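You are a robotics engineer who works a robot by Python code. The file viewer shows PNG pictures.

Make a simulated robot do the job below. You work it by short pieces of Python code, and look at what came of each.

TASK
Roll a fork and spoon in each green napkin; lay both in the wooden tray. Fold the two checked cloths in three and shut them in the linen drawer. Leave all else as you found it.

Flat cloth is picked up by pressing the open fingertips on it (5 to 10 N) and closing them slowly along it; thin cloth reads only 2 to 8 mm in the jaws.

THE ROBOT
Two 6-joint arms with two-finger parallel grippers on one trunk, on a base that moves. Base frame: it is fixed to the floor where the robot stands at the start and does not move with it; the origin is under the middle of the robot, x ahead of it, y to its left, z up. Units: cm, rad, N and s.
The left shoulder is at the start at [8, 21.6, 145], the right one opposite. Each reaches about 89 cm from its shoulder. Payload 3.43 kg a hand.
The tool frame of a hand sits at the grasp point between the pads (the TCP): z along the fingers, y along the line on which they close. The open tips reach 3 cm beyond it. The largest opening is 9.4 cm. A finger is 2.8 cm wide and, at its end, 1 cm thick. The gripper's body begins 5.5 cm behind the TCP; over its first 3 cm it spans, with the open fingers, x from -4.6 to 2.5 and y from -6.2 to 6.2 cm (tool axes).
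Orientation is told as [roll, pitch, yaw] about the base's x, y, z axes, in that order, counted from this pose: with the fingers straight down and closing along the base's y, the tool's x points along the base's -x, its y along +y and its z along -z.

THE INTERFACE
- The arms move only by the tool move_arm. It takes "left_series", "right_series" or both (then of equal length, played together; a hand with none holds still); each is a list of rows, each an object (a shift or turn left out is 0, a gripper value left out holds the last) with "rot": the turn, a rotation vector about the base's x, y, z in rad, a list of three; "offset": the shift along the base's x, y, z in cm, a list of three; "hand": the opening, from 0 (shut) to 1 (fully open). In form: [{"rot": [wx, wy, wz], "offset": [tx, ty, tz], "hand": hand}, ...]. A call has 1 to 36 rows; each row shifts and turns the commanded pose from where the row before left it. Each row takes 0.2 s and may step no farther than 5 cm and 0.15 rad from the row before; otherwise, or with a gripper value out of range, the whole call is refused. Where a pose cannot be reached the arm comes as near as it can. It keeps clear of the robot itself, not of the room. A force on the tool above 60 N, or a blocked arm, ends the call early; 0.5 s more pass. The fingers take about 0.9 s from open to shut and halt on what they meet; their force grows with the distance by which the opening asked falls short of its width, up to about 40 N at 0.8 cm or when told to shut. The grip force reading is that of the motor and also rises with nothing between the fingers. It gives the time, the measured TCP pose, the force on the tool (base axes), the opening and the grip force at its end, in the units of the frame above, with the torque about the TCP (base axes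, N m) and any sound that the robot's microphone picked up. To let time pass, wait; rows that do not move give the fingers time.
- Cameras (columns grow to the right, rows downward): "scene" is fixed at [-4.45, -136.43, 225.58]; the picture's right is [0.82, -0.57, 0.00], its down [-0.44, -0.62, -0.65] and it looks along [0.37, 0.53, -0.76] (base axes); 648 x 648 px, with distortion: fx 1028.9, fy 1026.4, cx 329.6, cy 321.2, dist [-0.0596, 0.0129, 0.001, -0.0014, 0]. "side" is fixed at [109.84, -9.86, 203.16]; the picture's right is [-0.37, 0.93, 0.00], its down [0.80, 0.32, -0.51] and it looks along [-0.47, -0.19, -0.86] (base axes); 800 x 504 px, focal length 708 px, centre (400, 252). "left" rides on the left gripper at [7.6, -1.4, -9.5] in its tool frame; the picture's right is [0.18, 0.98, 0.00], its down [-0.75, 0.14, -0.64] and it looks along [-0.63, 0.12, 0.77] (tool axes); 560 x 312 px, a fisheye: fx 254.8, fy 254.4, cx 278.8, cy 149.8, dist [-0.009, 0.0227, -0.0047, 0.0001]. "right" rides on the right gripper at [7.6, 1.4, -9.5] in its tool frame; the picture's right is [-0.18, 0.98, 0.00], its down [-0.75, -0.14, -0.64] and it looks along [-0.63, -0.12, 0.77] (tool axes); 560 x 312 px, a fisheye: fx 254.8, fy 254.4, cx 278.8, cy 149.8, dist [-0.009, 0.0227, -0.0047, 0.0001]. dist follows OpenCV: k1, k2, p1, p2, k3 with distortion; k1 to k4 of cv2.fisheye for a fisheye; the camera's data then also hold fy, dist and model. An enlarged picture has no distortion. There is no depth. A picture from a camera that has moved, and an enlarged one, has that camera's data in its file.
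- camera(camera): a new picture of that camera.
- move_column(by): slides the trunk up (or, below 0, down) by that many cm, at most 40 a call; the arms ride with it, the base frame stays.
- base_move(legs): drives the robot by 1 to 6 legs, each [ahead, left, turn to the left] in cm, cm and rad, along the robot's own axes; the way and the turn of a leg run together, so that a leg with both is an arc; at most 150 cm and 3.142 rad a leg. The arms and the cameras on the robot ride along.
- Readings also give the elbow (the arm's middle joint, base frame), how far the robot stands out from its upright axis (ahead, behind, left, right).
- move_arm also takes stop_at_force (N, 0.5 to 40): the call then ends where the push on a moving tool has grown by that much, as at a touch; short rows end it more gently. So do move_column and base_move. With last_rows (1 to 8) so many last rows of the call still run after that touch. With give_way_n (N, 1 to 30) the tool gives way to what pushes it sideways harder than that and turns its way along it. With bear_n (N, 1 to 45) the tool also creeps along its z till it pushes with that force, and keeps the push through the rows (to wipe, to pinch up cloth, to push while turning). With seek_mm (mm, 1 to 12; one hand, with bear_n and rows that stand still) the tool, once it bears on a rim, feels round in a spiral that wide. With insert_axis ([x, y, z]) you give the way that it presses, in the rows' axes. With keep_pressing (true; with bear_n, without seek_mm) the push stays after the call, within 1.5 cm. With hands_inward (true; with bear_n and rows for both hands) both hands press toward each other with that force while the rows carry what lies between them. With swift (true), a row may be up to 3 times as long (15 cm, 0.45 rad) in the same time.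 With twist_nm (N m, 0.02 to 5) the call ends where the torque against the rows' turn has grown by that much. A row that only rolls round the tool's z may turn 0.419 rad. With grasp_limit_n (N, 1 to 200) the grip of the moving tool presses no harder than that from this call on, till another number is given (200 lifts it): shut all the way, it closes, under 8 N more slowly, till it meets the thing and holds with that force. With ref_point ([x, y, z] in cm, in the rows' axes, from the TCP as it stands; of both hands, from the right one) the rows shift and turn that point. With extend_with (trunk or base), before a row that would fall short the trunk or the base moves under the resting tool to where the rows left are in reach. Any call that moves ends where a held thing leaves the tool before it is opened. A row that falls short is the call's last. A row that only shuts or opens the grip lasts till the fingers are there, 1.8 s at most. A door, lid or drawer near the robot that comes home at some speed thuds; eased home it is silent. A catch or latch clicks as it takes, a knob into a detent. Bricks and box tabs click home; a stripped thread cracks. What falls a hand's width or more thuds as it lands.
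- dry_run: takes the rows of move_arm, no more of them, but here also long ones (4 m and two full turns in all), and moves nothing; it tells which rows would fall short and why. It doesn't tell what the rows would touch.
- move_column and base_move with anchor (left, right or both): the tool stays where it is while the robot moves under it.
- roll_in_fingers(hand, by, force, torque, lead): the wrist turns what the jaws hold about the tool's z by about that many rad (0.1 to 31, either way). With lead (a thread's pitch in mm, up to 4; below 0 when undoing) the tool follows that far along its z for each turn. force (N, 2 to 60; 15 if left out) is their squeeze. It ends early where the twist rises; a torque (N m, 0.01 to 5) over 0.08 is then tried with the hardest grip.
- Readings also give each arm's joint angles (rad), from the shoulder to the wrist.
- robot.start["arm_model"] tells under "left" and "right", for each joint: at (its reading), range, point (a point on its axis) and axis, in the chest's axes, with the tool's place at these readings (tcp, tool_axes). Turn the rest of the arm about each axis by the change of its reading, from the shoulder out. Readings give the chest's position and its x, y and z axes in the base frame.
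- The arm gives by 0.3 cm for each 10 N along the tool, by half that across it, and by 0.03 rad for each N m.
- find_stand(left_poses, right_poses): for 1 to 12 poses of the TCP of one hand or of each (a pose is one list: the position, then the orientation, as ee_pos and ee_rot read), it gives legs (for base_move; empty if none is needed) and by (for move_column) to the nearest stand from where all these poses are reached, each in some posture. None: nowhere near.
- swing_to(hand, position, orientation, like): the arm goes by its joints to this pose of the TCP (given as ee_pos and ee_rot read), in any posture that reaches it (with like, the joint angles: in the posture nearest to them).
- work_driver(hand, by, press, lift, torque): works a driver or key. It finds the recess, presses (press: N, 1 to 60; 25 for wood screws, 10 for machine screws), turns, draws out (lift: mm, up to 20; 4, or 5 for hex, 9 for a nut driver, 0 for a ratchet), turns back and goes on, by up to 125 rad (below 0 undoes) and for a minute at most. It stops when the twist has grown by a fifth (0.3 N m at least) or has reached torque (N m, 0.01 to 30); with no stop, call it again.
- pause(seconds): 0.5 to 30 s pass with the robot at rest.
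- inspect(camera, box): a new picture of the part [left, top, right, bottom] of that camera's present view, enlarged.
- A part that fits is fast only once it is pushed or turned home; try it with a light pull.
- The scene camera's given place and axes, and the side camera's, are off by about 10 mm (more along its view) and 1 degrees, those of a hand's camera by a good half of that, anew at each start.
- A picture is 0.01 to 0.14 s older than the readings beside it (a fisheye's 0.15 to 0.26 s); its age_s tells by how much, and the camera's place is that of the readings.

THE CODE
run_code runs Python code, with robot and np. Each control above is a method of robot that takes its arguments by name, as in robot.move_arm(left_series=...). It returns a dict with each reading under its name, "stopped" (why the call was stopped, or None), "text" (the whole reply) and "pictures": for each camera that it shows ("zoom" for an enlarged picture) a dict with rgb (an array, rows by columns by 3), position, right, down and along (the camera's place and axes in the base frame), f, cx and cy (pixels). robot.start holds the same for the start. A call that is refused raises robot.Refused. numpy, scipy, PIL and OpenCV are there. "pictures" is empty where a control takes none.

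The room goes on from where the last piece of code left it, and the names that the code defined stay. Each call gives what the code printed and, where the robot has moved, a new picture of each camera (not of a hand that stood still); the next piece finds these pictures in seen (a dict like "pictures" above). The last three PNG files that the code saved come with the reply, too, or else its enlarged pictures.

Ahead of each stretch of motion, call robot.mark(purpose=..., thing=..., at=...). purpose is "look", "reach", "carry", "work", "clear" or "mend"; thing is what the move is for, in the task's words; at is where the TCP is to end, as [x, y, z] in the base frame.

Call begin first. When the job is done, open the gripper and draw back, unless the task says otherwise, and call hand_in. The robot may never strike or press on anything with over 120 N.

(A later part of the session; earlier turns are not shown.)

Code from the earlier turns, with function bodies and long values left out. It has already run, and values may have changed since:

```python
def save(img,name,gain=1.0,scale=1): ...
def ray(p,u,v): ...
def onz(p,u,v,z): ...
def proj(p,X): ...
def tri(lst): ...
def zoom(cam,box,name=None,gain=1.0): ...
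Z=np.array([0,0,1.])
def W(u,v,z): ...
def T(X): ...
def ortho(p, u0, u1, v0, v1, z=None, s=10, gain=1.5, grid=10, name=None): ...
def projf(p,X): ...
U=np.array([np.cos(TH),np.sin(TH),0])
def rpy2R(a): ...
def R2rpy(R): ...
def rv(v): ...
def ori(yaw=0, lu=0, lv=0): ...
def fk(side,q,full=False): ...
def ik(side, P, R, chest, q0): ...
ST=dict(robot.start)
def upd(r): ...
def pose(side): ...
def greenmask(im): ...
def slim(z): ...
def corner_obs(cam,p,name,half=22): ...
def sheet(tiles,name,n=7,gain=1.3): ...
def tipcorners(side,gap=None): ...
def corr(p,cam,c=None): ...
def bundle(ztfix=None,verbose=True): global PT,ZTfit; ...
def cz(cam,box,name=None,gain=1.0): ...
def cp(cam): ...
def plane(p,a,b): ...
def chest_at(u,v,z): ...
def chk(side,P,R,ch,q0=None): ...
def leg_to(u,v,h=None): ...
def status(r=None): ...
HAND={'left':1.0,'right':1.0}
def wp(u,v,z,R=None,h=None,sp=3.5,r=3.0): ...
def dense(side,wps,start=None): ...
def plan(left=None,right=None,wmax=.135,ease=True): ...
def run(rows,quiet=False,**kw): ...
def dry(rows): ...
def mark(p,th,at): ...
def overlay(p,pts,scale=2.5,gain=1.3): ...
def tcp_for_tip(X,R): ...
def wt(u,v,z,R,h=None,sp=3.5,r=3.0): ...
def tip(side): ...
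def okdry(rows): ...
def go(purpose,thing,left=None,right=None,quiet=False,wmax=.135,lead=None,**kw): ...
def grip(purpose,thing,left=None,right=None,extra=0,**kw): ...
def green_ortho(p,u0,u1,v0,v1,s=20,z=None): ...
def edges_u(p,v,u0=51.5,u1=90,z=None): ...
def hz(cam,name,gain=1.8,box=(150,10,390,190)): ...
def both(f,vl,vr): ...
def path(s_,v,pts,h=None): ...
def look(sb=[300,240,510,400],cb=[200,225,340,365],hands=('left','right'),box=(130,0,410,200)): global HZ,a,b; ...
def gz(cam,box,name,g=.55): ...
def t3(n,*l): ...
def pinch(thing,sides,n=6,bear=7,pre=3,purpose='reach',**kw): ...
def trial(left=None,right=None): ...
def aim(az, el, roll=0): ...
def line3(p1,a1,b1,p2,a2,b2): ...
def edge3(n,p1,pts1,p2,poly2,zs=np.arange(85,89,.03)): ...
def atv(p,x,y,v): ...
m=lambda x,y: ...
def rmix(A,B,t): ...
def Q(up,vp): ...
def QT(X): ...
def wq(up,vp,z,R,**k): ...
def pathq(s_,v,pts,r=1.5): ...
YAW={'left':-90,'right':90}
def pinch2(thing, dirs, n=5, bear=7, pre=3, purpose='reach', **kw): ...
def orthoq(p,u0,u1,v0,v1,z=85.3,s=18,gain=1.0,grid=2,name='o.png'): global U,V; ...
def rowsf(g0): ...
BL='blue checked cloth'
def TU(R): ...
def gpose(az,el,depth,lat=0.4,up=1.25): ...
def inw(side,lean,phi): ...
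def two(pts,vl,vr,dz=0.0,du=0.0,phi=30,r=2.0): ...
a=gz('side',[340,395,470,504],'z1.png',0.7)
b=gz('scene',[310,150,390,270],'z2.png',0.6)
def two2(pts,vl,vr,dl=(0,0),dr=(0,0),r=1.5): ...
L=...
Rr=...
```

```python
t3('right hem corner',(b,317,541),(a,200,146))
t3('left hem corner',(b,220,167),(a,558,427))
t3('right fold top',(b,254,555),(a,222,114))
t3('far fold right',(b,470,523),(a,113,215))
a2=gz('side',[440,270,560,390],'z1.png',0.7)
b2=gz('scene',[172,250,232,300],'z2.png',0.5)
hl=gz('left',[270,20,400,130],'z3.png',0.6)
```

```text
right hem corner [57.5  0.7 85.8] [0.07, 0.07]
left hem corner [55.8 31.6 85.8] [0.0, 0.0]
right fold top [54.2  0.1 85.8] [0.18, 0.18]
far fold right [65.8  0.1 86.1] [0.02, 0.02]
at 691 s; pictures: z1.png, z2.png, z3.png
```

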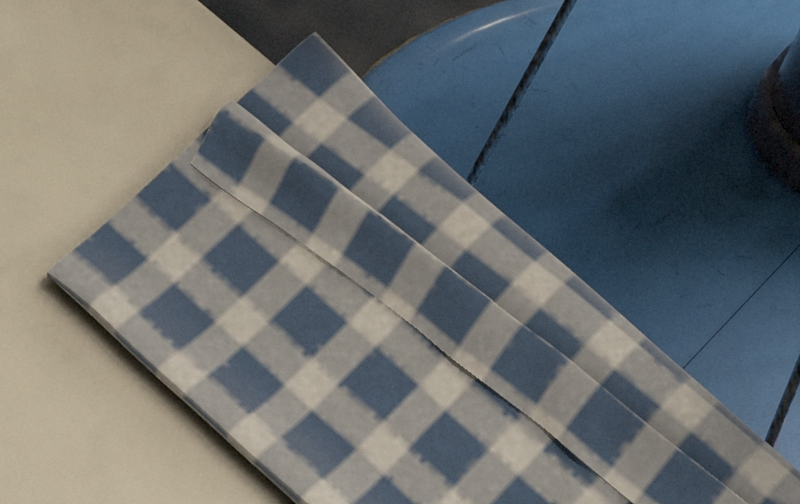

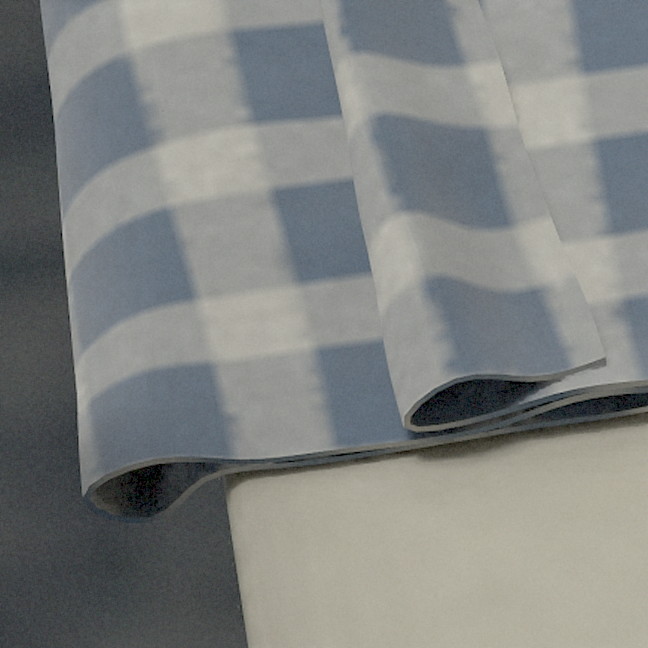

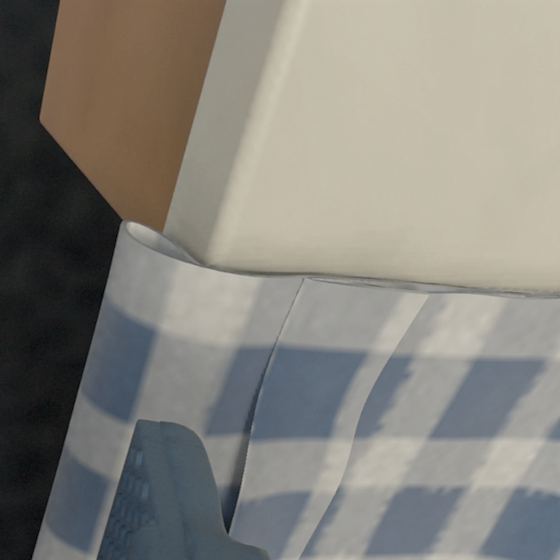

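```python
uhL,uhR=55.85,57.0
L=[wt(54.5,28.6,89.5,ori(-90,2),h=0.27,sp=2.0,r=1.5),wt(uhL+1.1,28.3,87.3,ori(-90,-3),h=0.27,sp=1.0,r=0.5),wt(uhL+1.1,28.3,86.2,ori(-90,-3),h=0.27,sp=0.6)]
Rr=[wt(55.5,4.5,89.5,ori(90,2),h=0.27,sp=2.0,r=1.5),wt(uhR+1.1,4.8,87.3,ori(90,-3),h=0.27,sp=1.0,r=0.5),wt(uhR+1.1,4.8,86.2,ori(90,-3),h=0.27,sp=0.6)]
r=go('mend',BL,left=L,right=Rr)
print(tip('left'),tip('right'))
look([400,250,660,450],[140,120,320,310],box=(190,20,370,160))
save(np.hstack([HZ['left']['rgb'],HZ['right']['rgb']]),'z3.png',2.0)
```

```text
left uvz [57.05 28.27 89.22] dir [-0.06  0.01 -1.  ] y [ 1.   -0.01 -0.06] F [1.7 0.5 1.6] gap 2.53 gF 0.1 q [ -13.    3.  101.    0. -107.  -77.]
right uvz [58.27  4.76 89.21] dir [-0.05  0.01 -1.  ] y [-1.   -0.    0.05] F [ 0.  -0.1  0.5] gap 2.42 gF 0.1 q [ -17.    6.   98.    1. -106.  -74.]
t 694.3 chest [ 13.7  15.1 141.4] hd -0.417
  | left joints allow a turn about the tool's z of: [1.571, -4.189]
  | right joints allow a turn about the tool's z of: [4.189, -1.571]
[56.87854919 28.29014976 86.22474021] [58.11678293  4.78350867 86.21397406]
at 694 s; pictures: scene, right, left, side, z1.png, z2.png, z3.png
```

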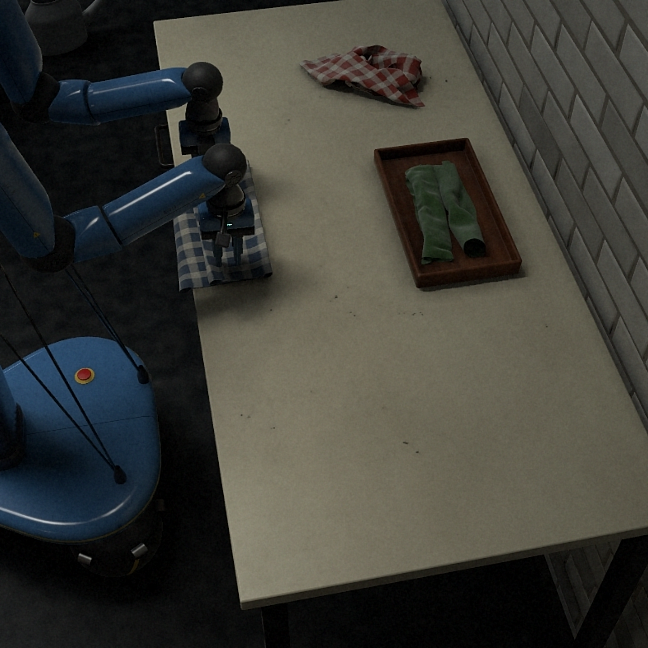

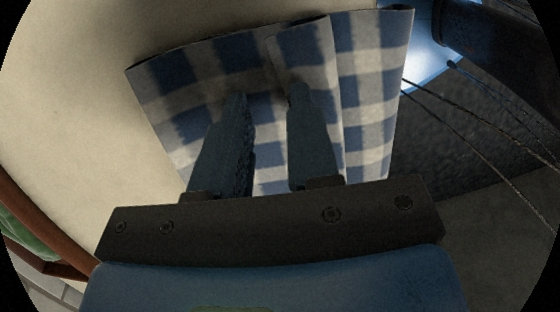

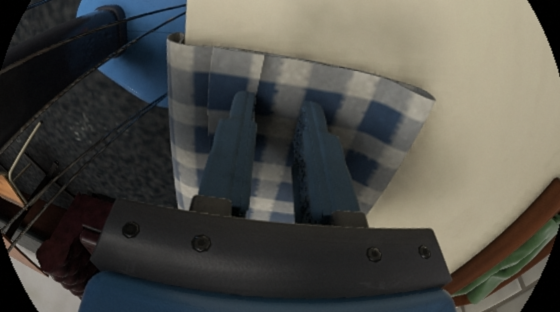

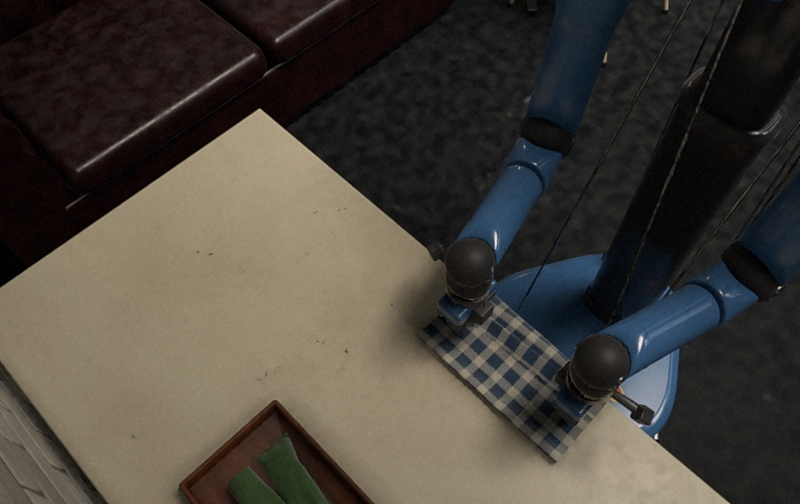

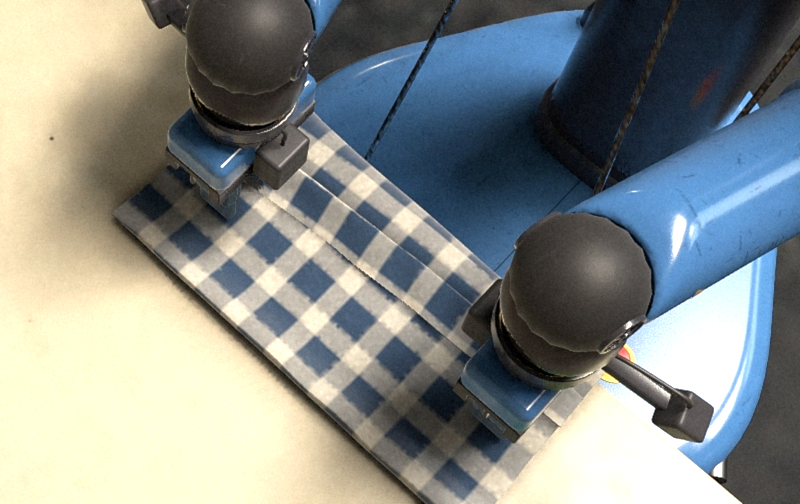

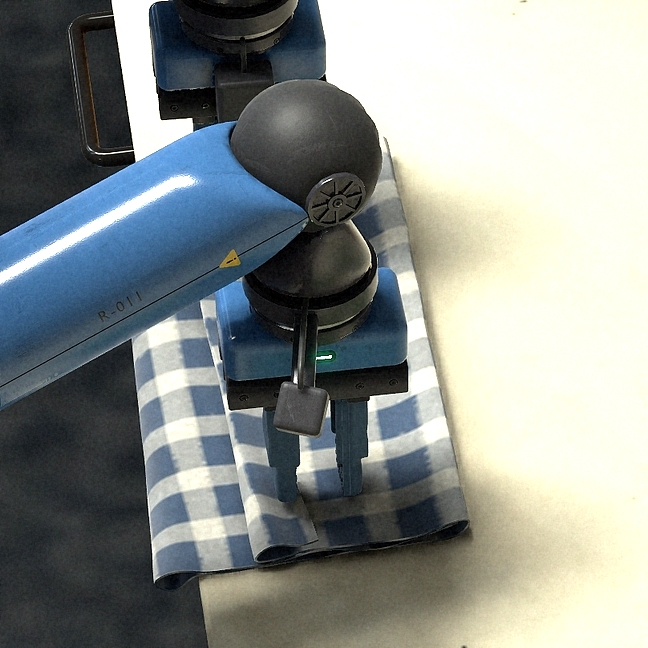

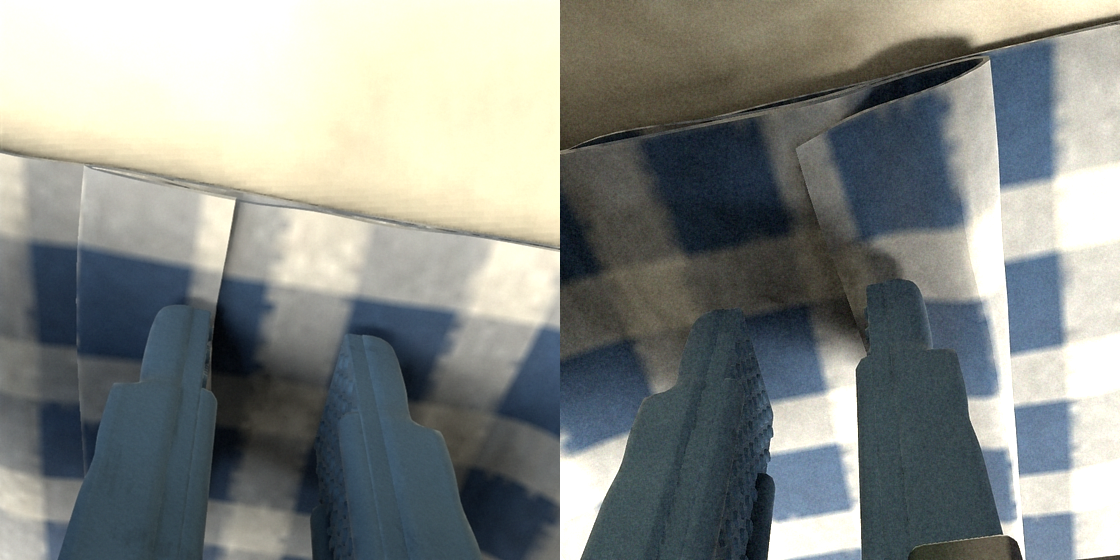

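```python
def spread(h0,h1,n,lean0,lean1,pre=0,bear=5,sides=('left','right'),hr=None):
    ax=np.cross(-Z,U)  # rotating the fingers' direction from -z toward +u
    rows={}
    for s in sides:
        e=h1 if (hr is None or s=='left') else hr
        b0=h0 if not isinstance(h0,dict) else h0[s]
        rr=[{'offset':[0,0,0]} for _ in range(pre)]
        for k in range(1,n+1):
            rr.append({'hand':float(b0+(e-b0)*k/n),'offset':(-U*(e-b0)*9.4/2/n).tolist(),'rot':(ax*np.radians(lean1-lean0)/n).tolist()})
        rows[s+'_series']=rr; HAND[s]=e
    r=upd(robot.move_arm(bear_n=bear,**rows)); print(r['stopped']); status(); return r
mark('mend',BL,pose('right')[0])
r=spread(0.27,0.57,6,-3,-1.8,pre=4)
print(tip('left'),tip('right'))
look([400,250,660,450],[140,120,320,310],box=(150,10,410,170))
save(np.hstack([HZ['left']['rgb'],HZ['right']['rgb']]),'z3.png',2.0)
```

```text
None
left uvz [55.62 28.22 88.53] dir [-0.03  0.   -1.  ] y [ 1.   -0.01 -0.03] F [2.7 0.2 1.6] gap 5.31 gF 0.8 q [ -14.    0.  103.    0. -105.  -76.]
right uvz [56.77  4.74 88.4 ] dir [-0.03  0.01 -1.  ] y [-1.   -0.01  0.03] F [ 1.5 -1.2  3.8] gap 5.31 gF 0.1 q [ -17.    3.  100.    1. -104.  -73.]
t 696.7 chest [ 13.7  15.1 141.4] hd -0.417
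[55.5265811  28.22230795 85.53144738] [56.69496003  4.76013544 85.40108742]
at 697 s; pictures: scene, right, left, side, z1.png, z2.png, z3.png
```

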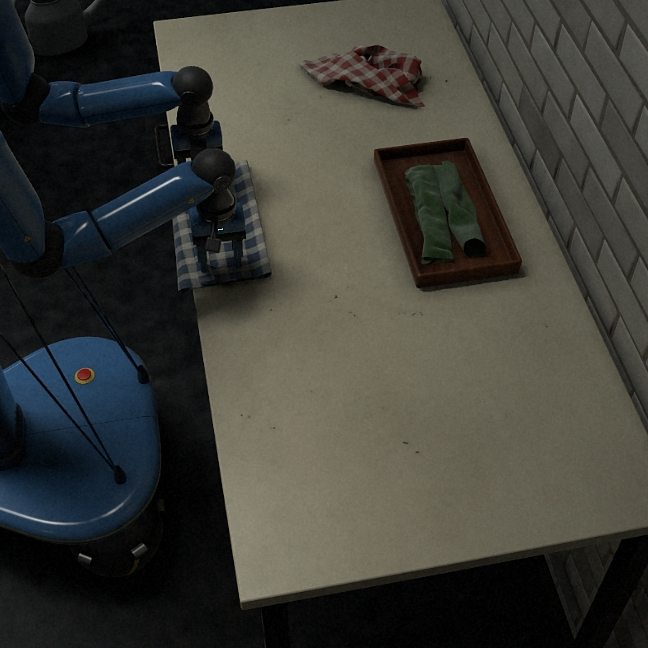

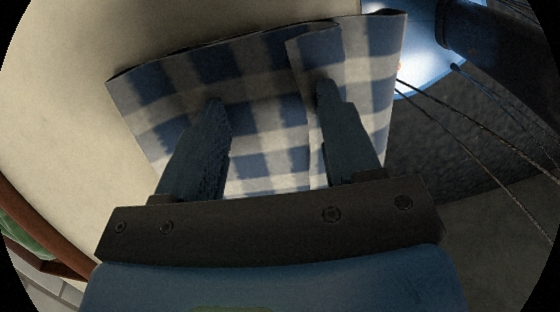

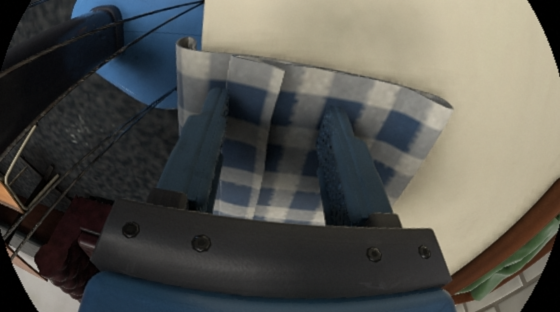

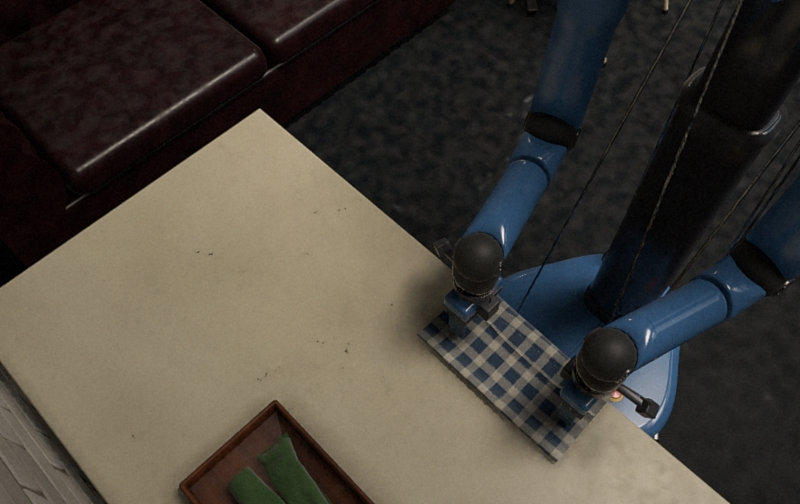

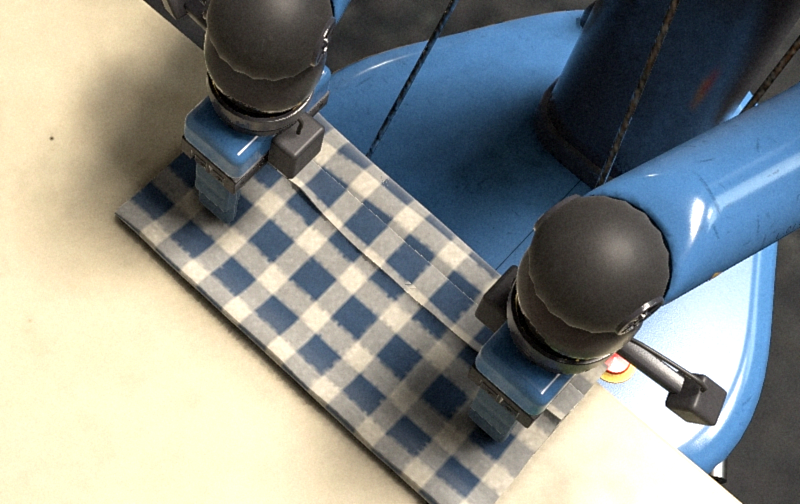

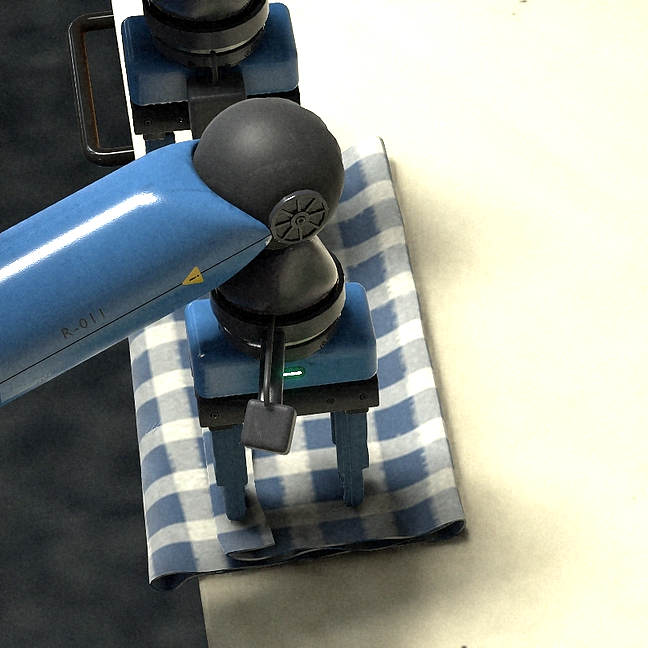

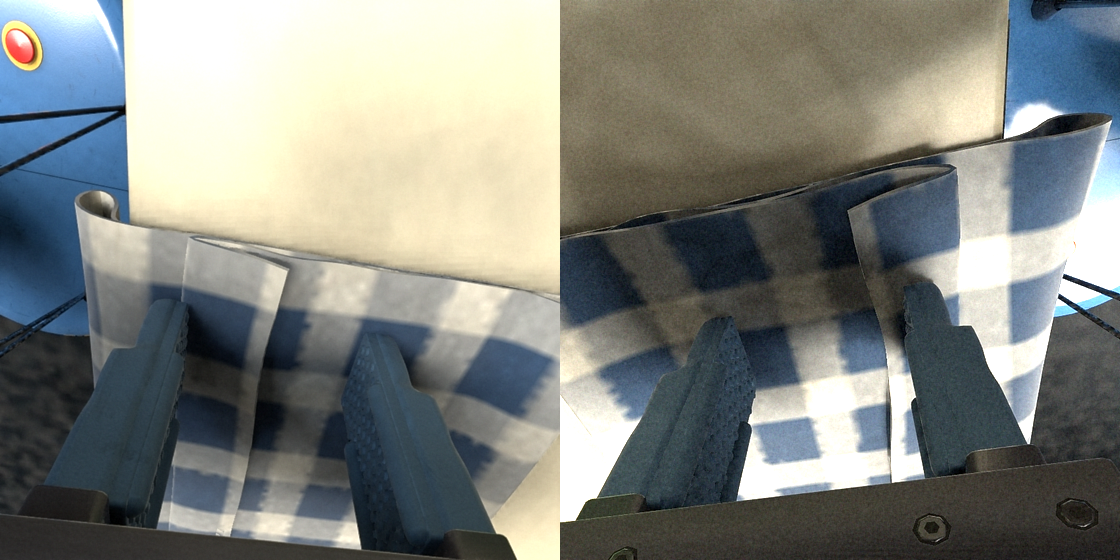

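```python
L=[wt(55.3,28.0,86.0,ori(-90,-7),h=0.57,sp=0.4)]
Rr=[wt(56.2,4.8,86.05,ori(90,-7),h=0.57,sp=0.4)]
r=go('mend',BL,left=L,right=Rr)
def farbot(s):
    R=pose(s)[1]; tp=W(*tip(s)); g=ST[s+'_finger_gap']; sg=1 if R[:,1]@U>0 else -1
    return np.round(T(tp+R[:,1]*sg*g/2),2),np.round(T(tp-R[:,1]*sg*g/2),2)
print(farbot('left'),farbot('right'))
look([400,250,660,450],[140,120,320,310],box=(150,10,410,170))
save(np.hstack([HZ['left']['rgb'],HZ['right']['rgb']]),'z3.png',2.0)
```

```text
left uvz [55.75 28.03 88.94] dir [-0.12  0.01 -0.99] y [ 0.99  0.   -0.12] F [ 2.1  0.6 -0.3] gap 5.31 gF 0.0 q [ -13.    3.  100.    1. -110.  -76.]
right uvz [56.58  4.75 88.83] dir [-0.13 -0.   -0.99] y [-0.99  0.    0.13] F [ 3.1  0.4 -0.8] gap 5.31 gF 0.1 q [ -17.    6.   97.    2. -110.  -73.]
t 697.8 chest [ 13.8  15.1 141.4] hd -0.417
  | left joints allow a turn about the tool's z of: [1.571, -4.189]
  | right joints allow a turn about the tool's z of: [4.189, -1.745]
(array([58.02, 28.05, 85.63]), array([52.75, 28.05, 86.29])) (array([58.84,  4.74, 85.52]), array([53.57,  4.74, 86.19]))
at 698 s; pictures: scene, right, left, side, z1.png, z2.png, z3.png
```

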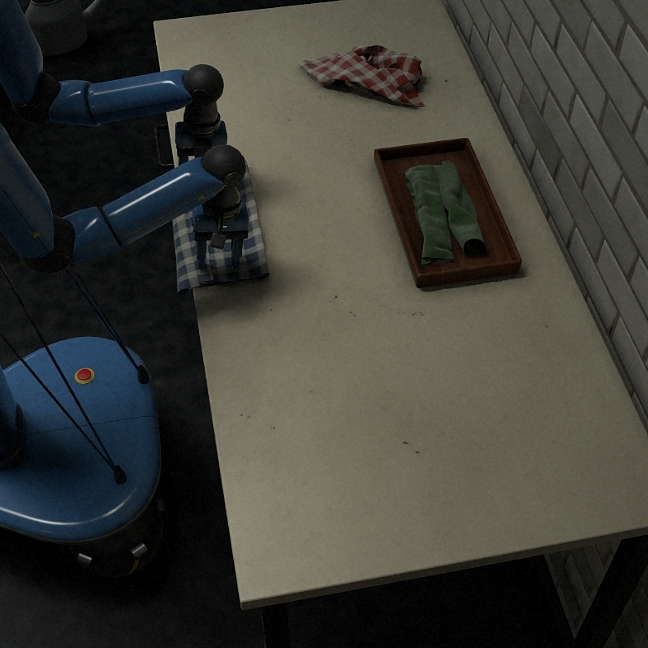

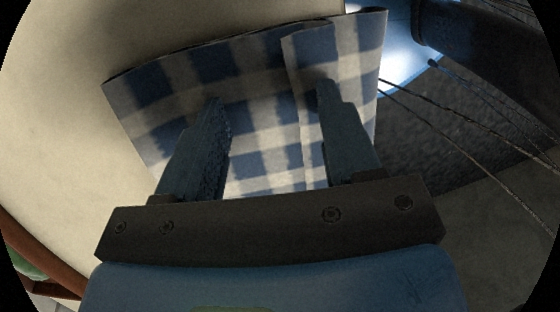

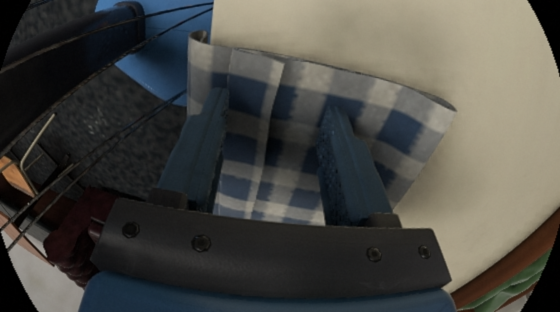

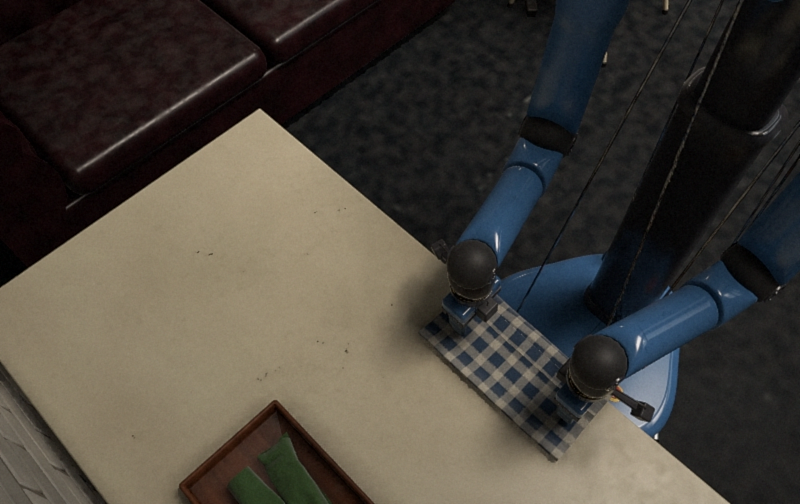

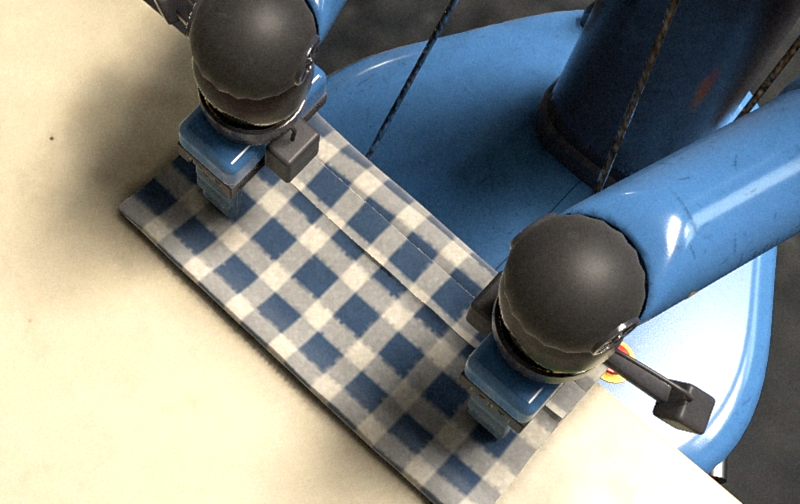

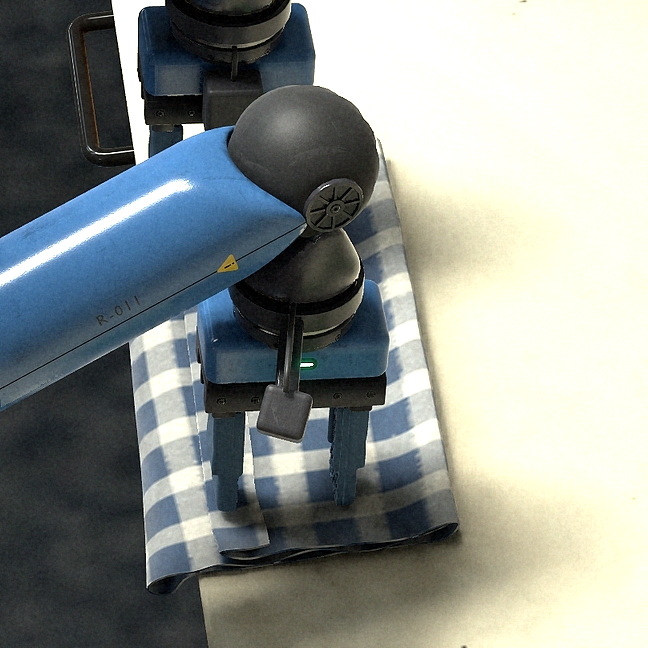

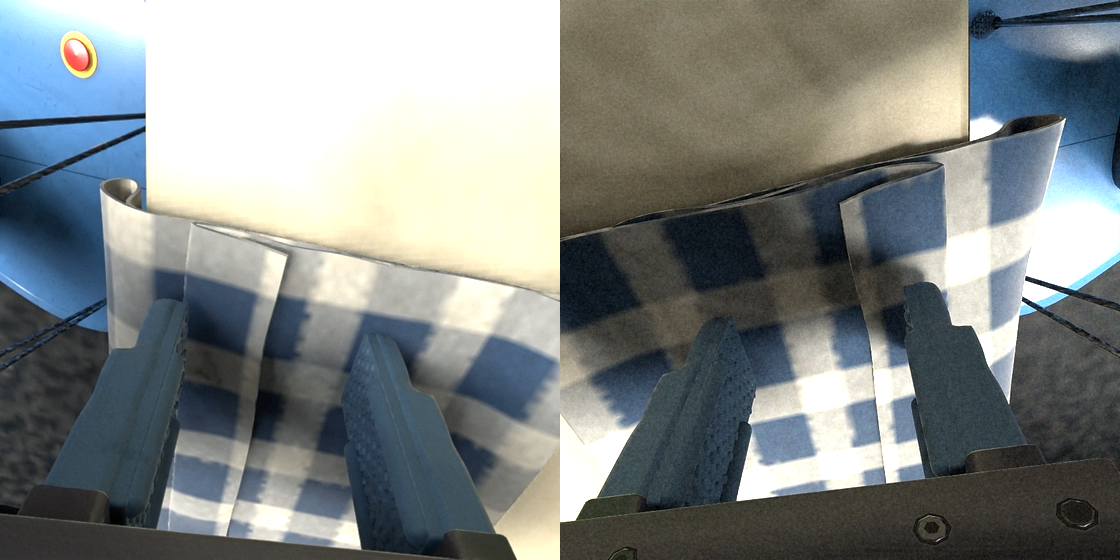

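```python
t3('right hem corner',(b,269,545),(HZ['right'],280,203))
t3('right fold',(b,219,552),(HZ['right'],383,165))
hl=gz('left',[215,30,305,120],'z3.png',0.7)
b2=gz('scene',[172,250,232,300],'z2.png',0.5)
a2=gz('side',[485,305,605,405],'z1.png',0.7)
```

```text
right hem corner [54.9  0.7 86. ] [0.03, 0.03]
right fold [52.2  0.2 86.5] [0.01, 0.01]
at 698 s; pictures: z3.png, z2.png, z1.png
```

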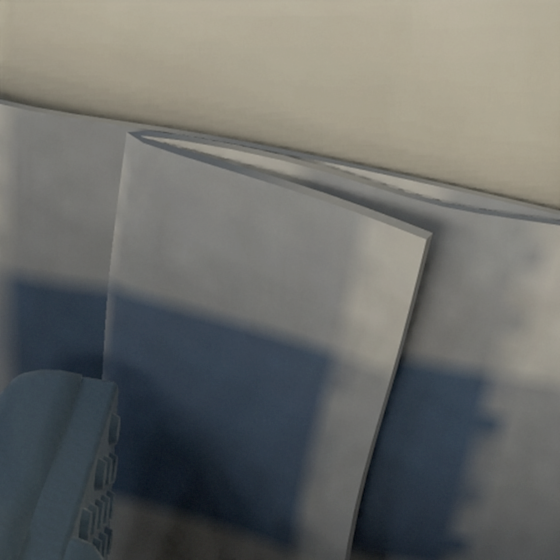

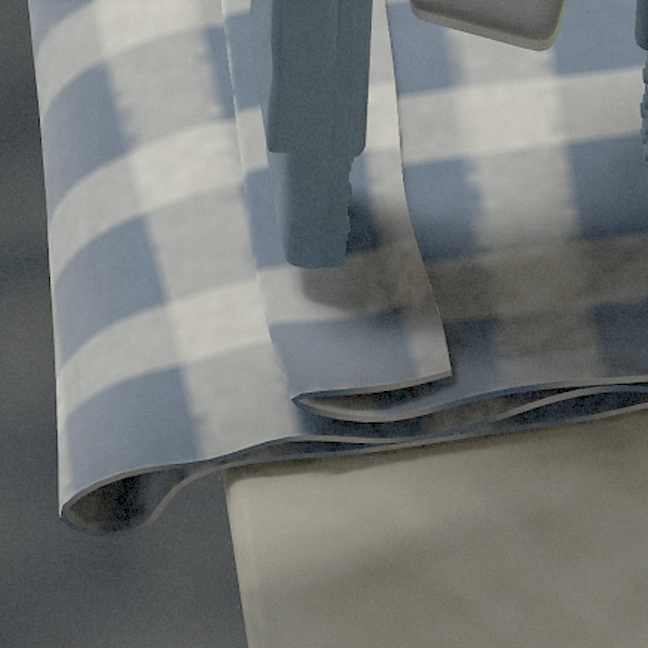

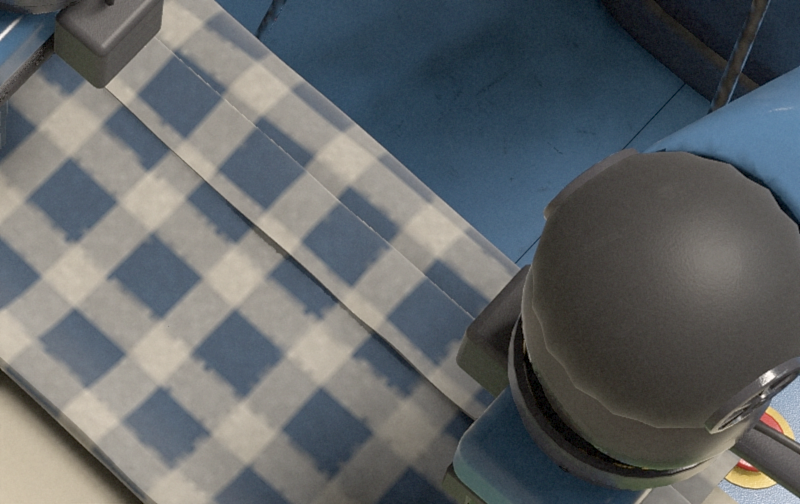

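```python
print([np.round(T(onz(hl,x,y,85.9)),2) for x,y in ((432,234),(392,400),(350,555))],[np.round(T(onz(hl,x,y,85.7)),2) for x,y in ((129,133),(104,370))])
print([np.round(T(onz(HZ['right'],x,y,85.85)),2) for x,y in ((280,203),(298,290),(312,360),(322,480))])
def padpath(side,v,ue,pts,lean=-7,g=5.31,h=None):
    out=[]
    for p in pts:
        du,z,s=p[:3]; l=p[3] if len(p)>3 else lean
        t=np.radians(l)
        out.append(wt(ue+du-g/2*np.cos(t),v,z-g/2*np.sin(t),ori(YAW[side],l),h=h,sp=s,r=0.3))
    return out
```

```text
[array([55.23, 31.18, 85.9 ]), array([55.18, 29.55, 85.9 ]), array([55.07, 27.75, 85.9 ])] [array([52.45, 31.38, 85.7 ]), array([52.35, 29.09, 85.7 ])]
[array([54.87,  0.7 , 85.85]), array([54.78,  3.27, 85.85]), array([54.69,  5.9 , 85.85]), array([55.09, 12.05, 85.85])]
at 698 s; pictures: none, as the robot has not moved
```

```python
arc=[(0.5,85.62,0.6),(-0.3,85.68,0.3),(-0.9,86.6,0.35),(-2.2,87.2,0.5),(-3.6,87.0,0.6,-5)]
L=padpath('left',28.0,55.1,arc); Rr=padpath('right',4.7,54.7,[(p[0],p[1]+0.14)+tuple(p[2:]) for p in arc])
r=go('mend',BL,left=L,right=Rr)
print(farbot('left'),farbot('right'))
look([400,250,660,450],[140,120,320,310],box=(150,10,410,170))
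save(np.hstack([HZ['left']['rgb'],HZ['right']['rgb']]),'z3.png',2.0)
```

```text
left uvz [49.07 27.97 90.26] dir [-0.09 -0.   -1.  ] y [ 1.    0.   -0.09] F [ 0.5  1.  -0.2] gap 5.31 gF 0.1 q [ -16.   -8.  114.    2. -112.  -73.]
right uvz [48.7   4.72 90.4 ] dir [-0.09  0.01 -1.  ] y [-1.   -0.    0.09] F [ 1.3 -0.7 -0.3] gap 5.31 gF 0.2 q [ -21.   -7.  114.    2. -112.  -68.]
t 702.1 chest [ 13.7  15.1 141.4] hd -0.417
  | left joints allow a turn about the tool's z of: [1.745, -4.189]
  | right joints allow a turn about the tool's z of: [4.189, -1.745]
(array([51.45, 27.97, 87.03]), array([46.16, 27.96, 87.51])) (array([51.06,  4.74, 87.17]), array([45.78,  4.74, 87.66]))
at 702 s; pictures: scene, right, left, side, z1.png, z2.png, z3.png
```

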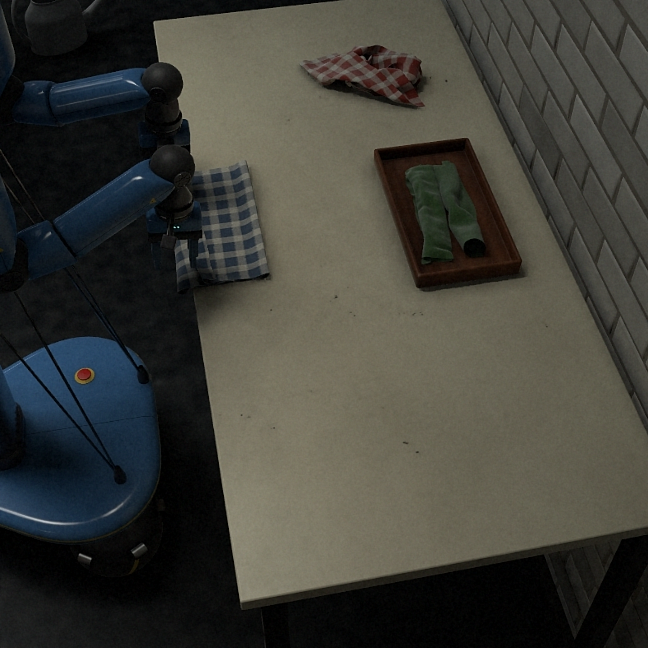

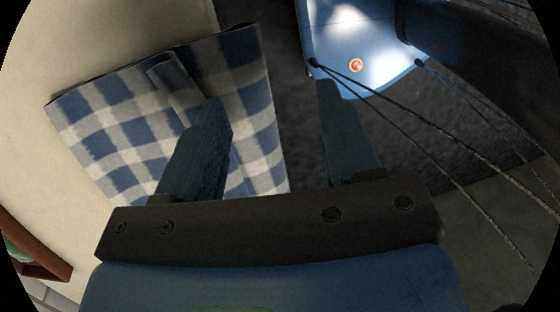

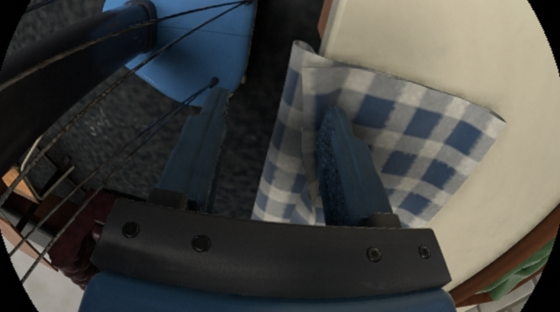

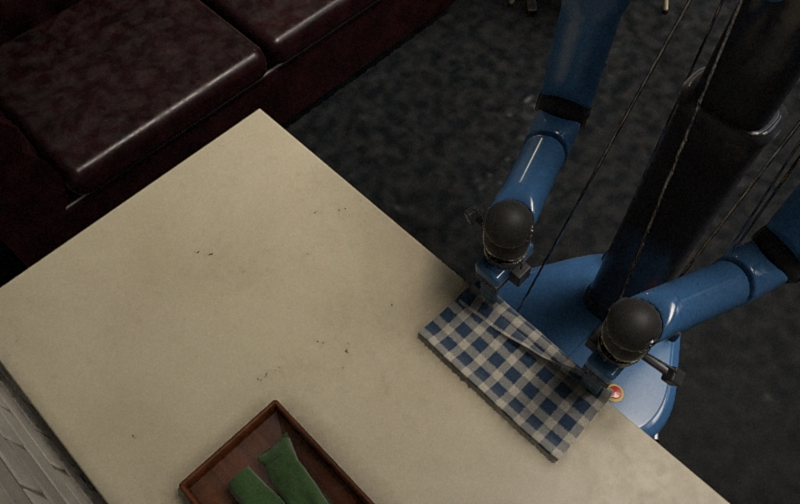

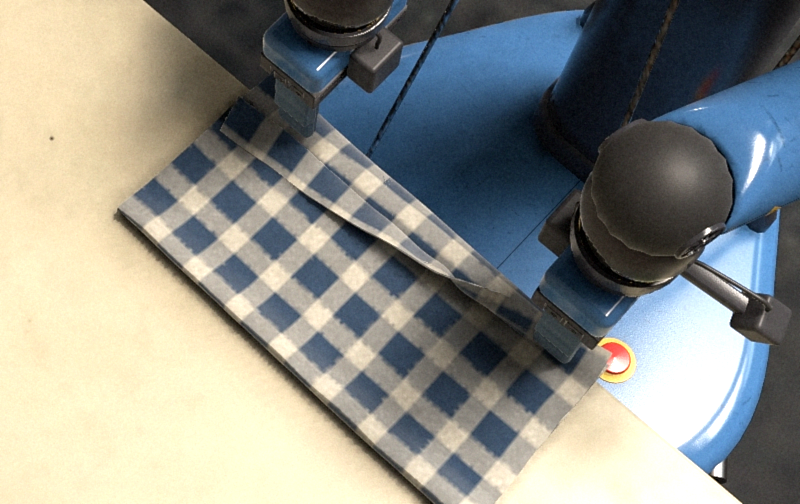

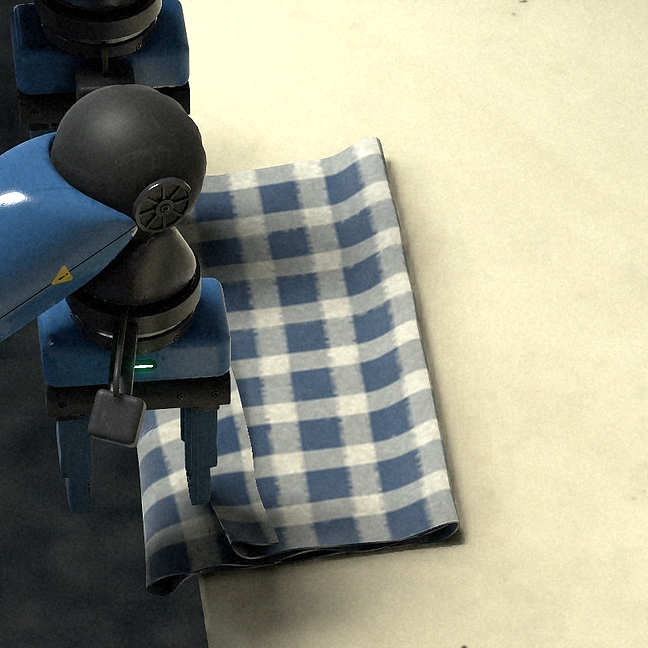

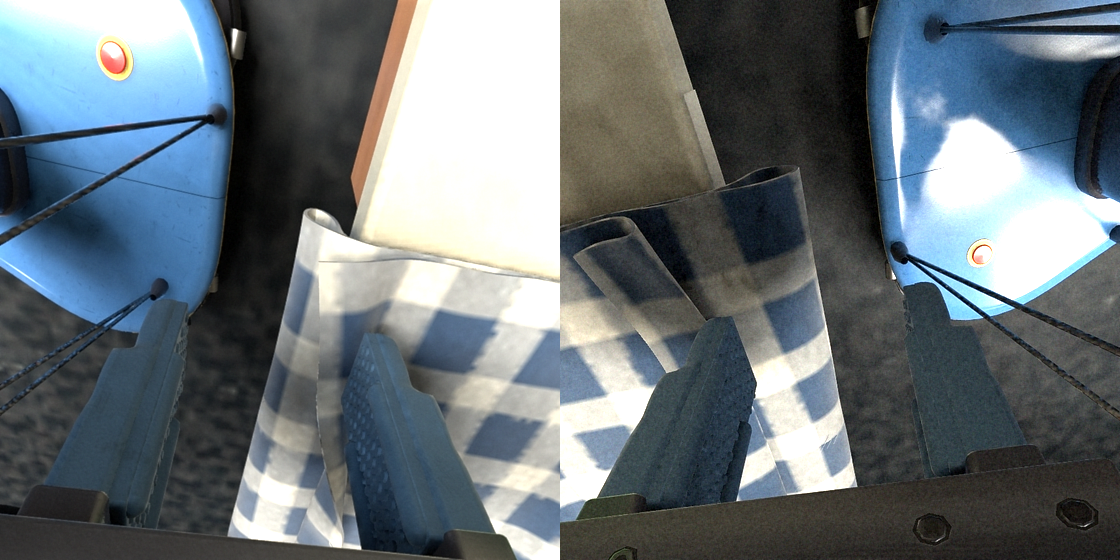

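```python
def pp(v,u,z,s,l=-5,g=5.31):
    t=np.radians(l); return wt(u-g/2*np.cos(t),v,z-g/2*np.sin(t),ori(-90,l),sp=s,r=0.8)
L=[pp(26,51.9,86.15,0.8),pp(15,51.8,86.15,1.2),pp(4,51.7,86.25,1.2),pp(0.5,51.0,86.4,1.0)]
Rr=[wt(49,2.0,90,ori(90,0),sp=1.5,r=1),wt(51,-6,92,ori(90,8),sp=1.5),wt(52,-14,93,ori(90,12),sp=1.5),wt(52,-17,93,ori(90,12),sp=1.5)]
r=go('mend',BL,left=L,right=Rr)
print(farbot('left'))
look([400,250,660,450],[140,120,320,310],hands=('left',),box=(110,0,450,200))
o=ortho(a,42,74,-4,36,z=85.6,s=18,gain=1.8,grid=2,name='o2.png')
```

```text
left uvz [48.54  0.47 89.56] dir [-0.08 -0.   -1.  ] y [ 1.    0.   -0.08] F [ 1.8  1.  -0.6] gap 5.31 gF 0.0 q [ -52.   17.   83.    4. -103.  -37.]
right uvz [ 51.39 -17.04  95.87] dir [ 0.21 -0.   -0.98] y [-0.98 -0.   -0.21] F [1.7 1.9 1.1] gap 5.31 gF 0.1 q [  22.  -10.  126.    5. -105. -111.]
t 707.6 chest [ 13.7  15.  141.4] hd -0.417
  | left joints allow a turn about the tool's z of: [2.269, -3.665]
  | right joints allow a turn about the tool's z of: [4.887, -1.047]
(array([50.94,  0.48, 86.35]), array([45.65,  0.47, 86.79]))
at 708 s; pictures: scene, right, left, side, z1.png, z2.png, o2.png
```

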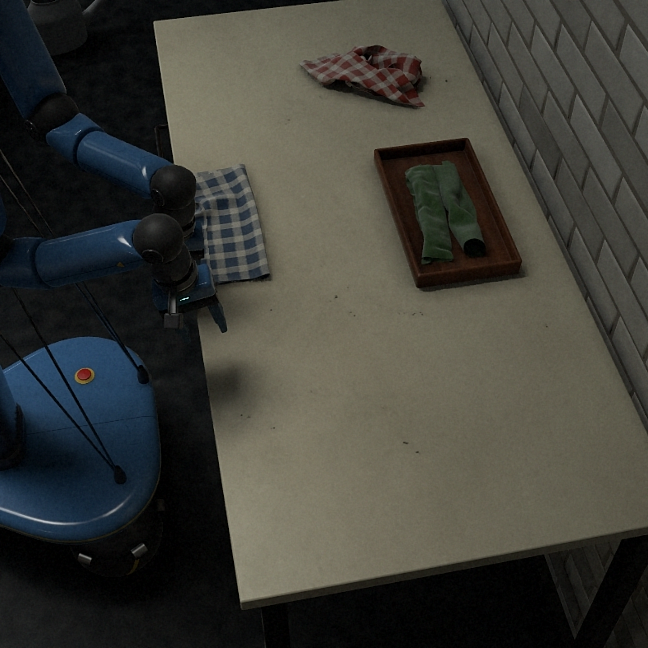

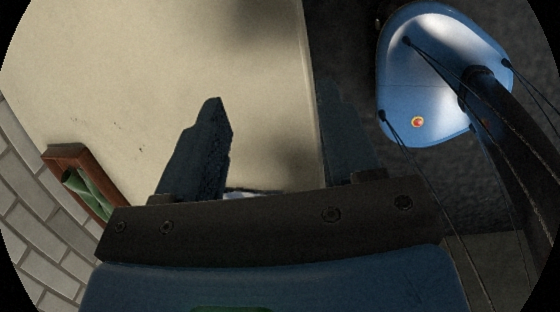

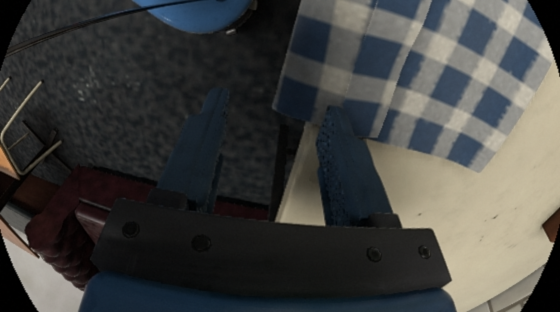

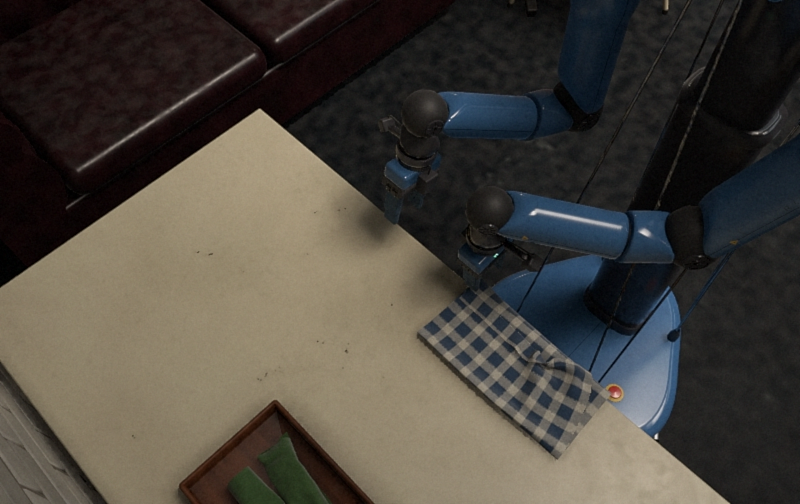

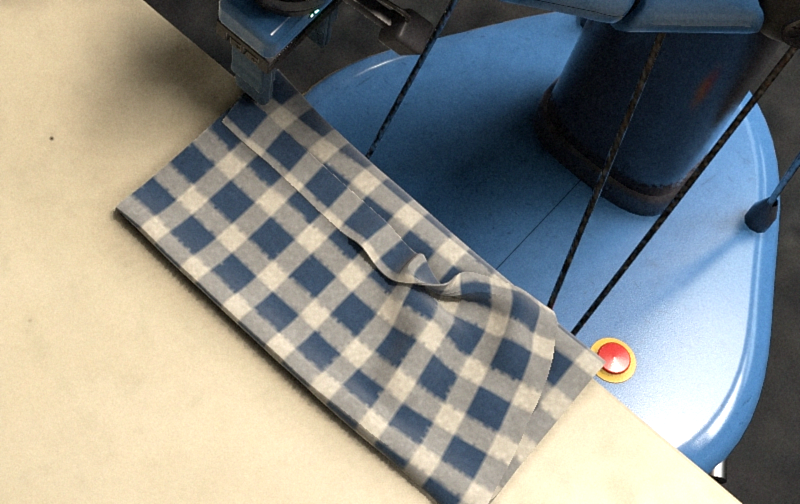

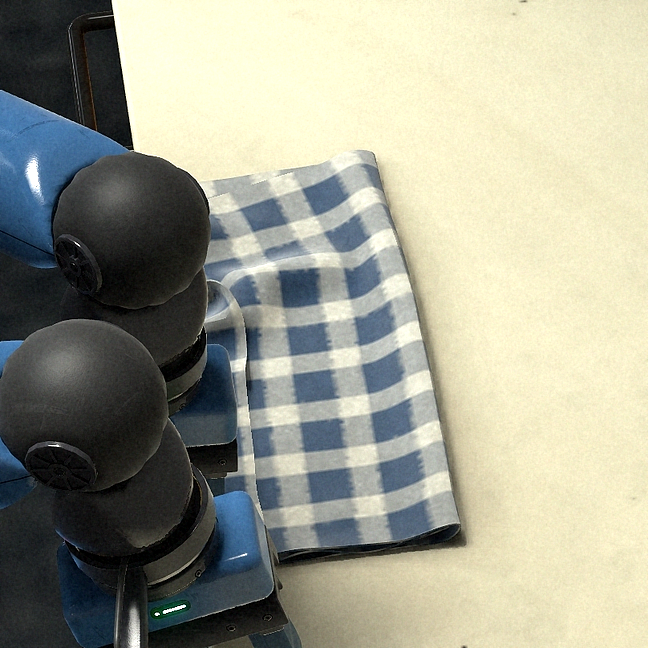

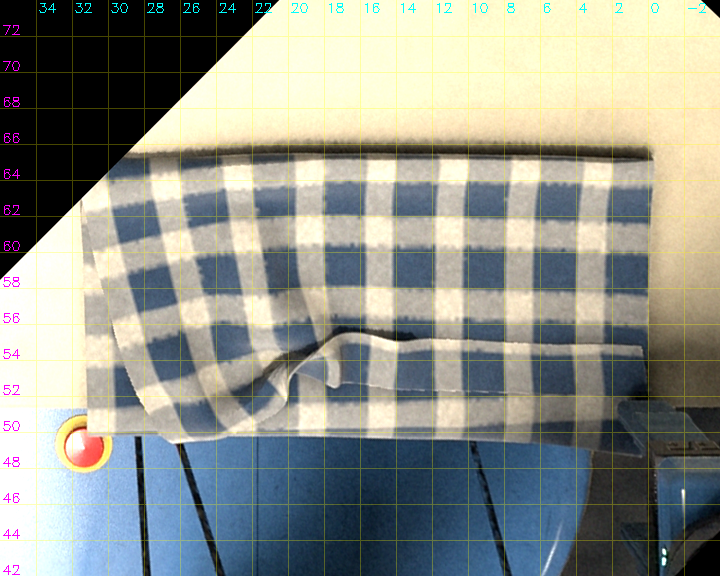

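```python
L=[wt(47.5,2.5,91,ori(-90,2),sp=2.0,r=2),wt(47,15,93,ori(-90,12),sp=3.0),wt(47,27.5,92,ori(-90,18),h=0.45,sp=2.5)]
Rr=[wt(52,-16,93,ori(90,12),sp=2.0,r=0.5),wt(53,-7,93,ori(90,6),sp=3.0),wt(53.5,2.5,90,ori(90,-3),h=0.57,sp=2.5)]
r=go('mend',BL,left=L,right=Rr)
look([440,260,640,440],[150,140,300,300],box=(150,0,410,160))
save(np.hstack([HZ['left']['rgb'],HZ['right']['rgb']]),'z3.png',2.0)
```

```text
left uvz [45.99 27.48 94.9 ] dir [ 0.31  0.   -0.95] y [ 0.95 -0.    0.31] F [0.8 0.5 0.8] gap 4.21 gF 0.0 q [-27. -23. 134.  -8. -95. -65.]
right uvz [53.62  2.57 93.03] dir [-0.05 -0.   -1.  ] y [-1.    0.01  0.05] F [ 1.2 -0.3  0. ] gap 5.31 gF 0.0 q [ -16.   -1.  112.    1. -114.  -74.]
t 710.7 chest [ 13.7  15.1 141.4] hd -0.417
  | left joints allow a turn about the tool's z of: [1.745, -4.014]
  | right joints allow a turn about the tool's z of: [4.189, -1.571]
at 711 s; pictures: scene, right, left, side, z1.png, z2.png, z3.png
```

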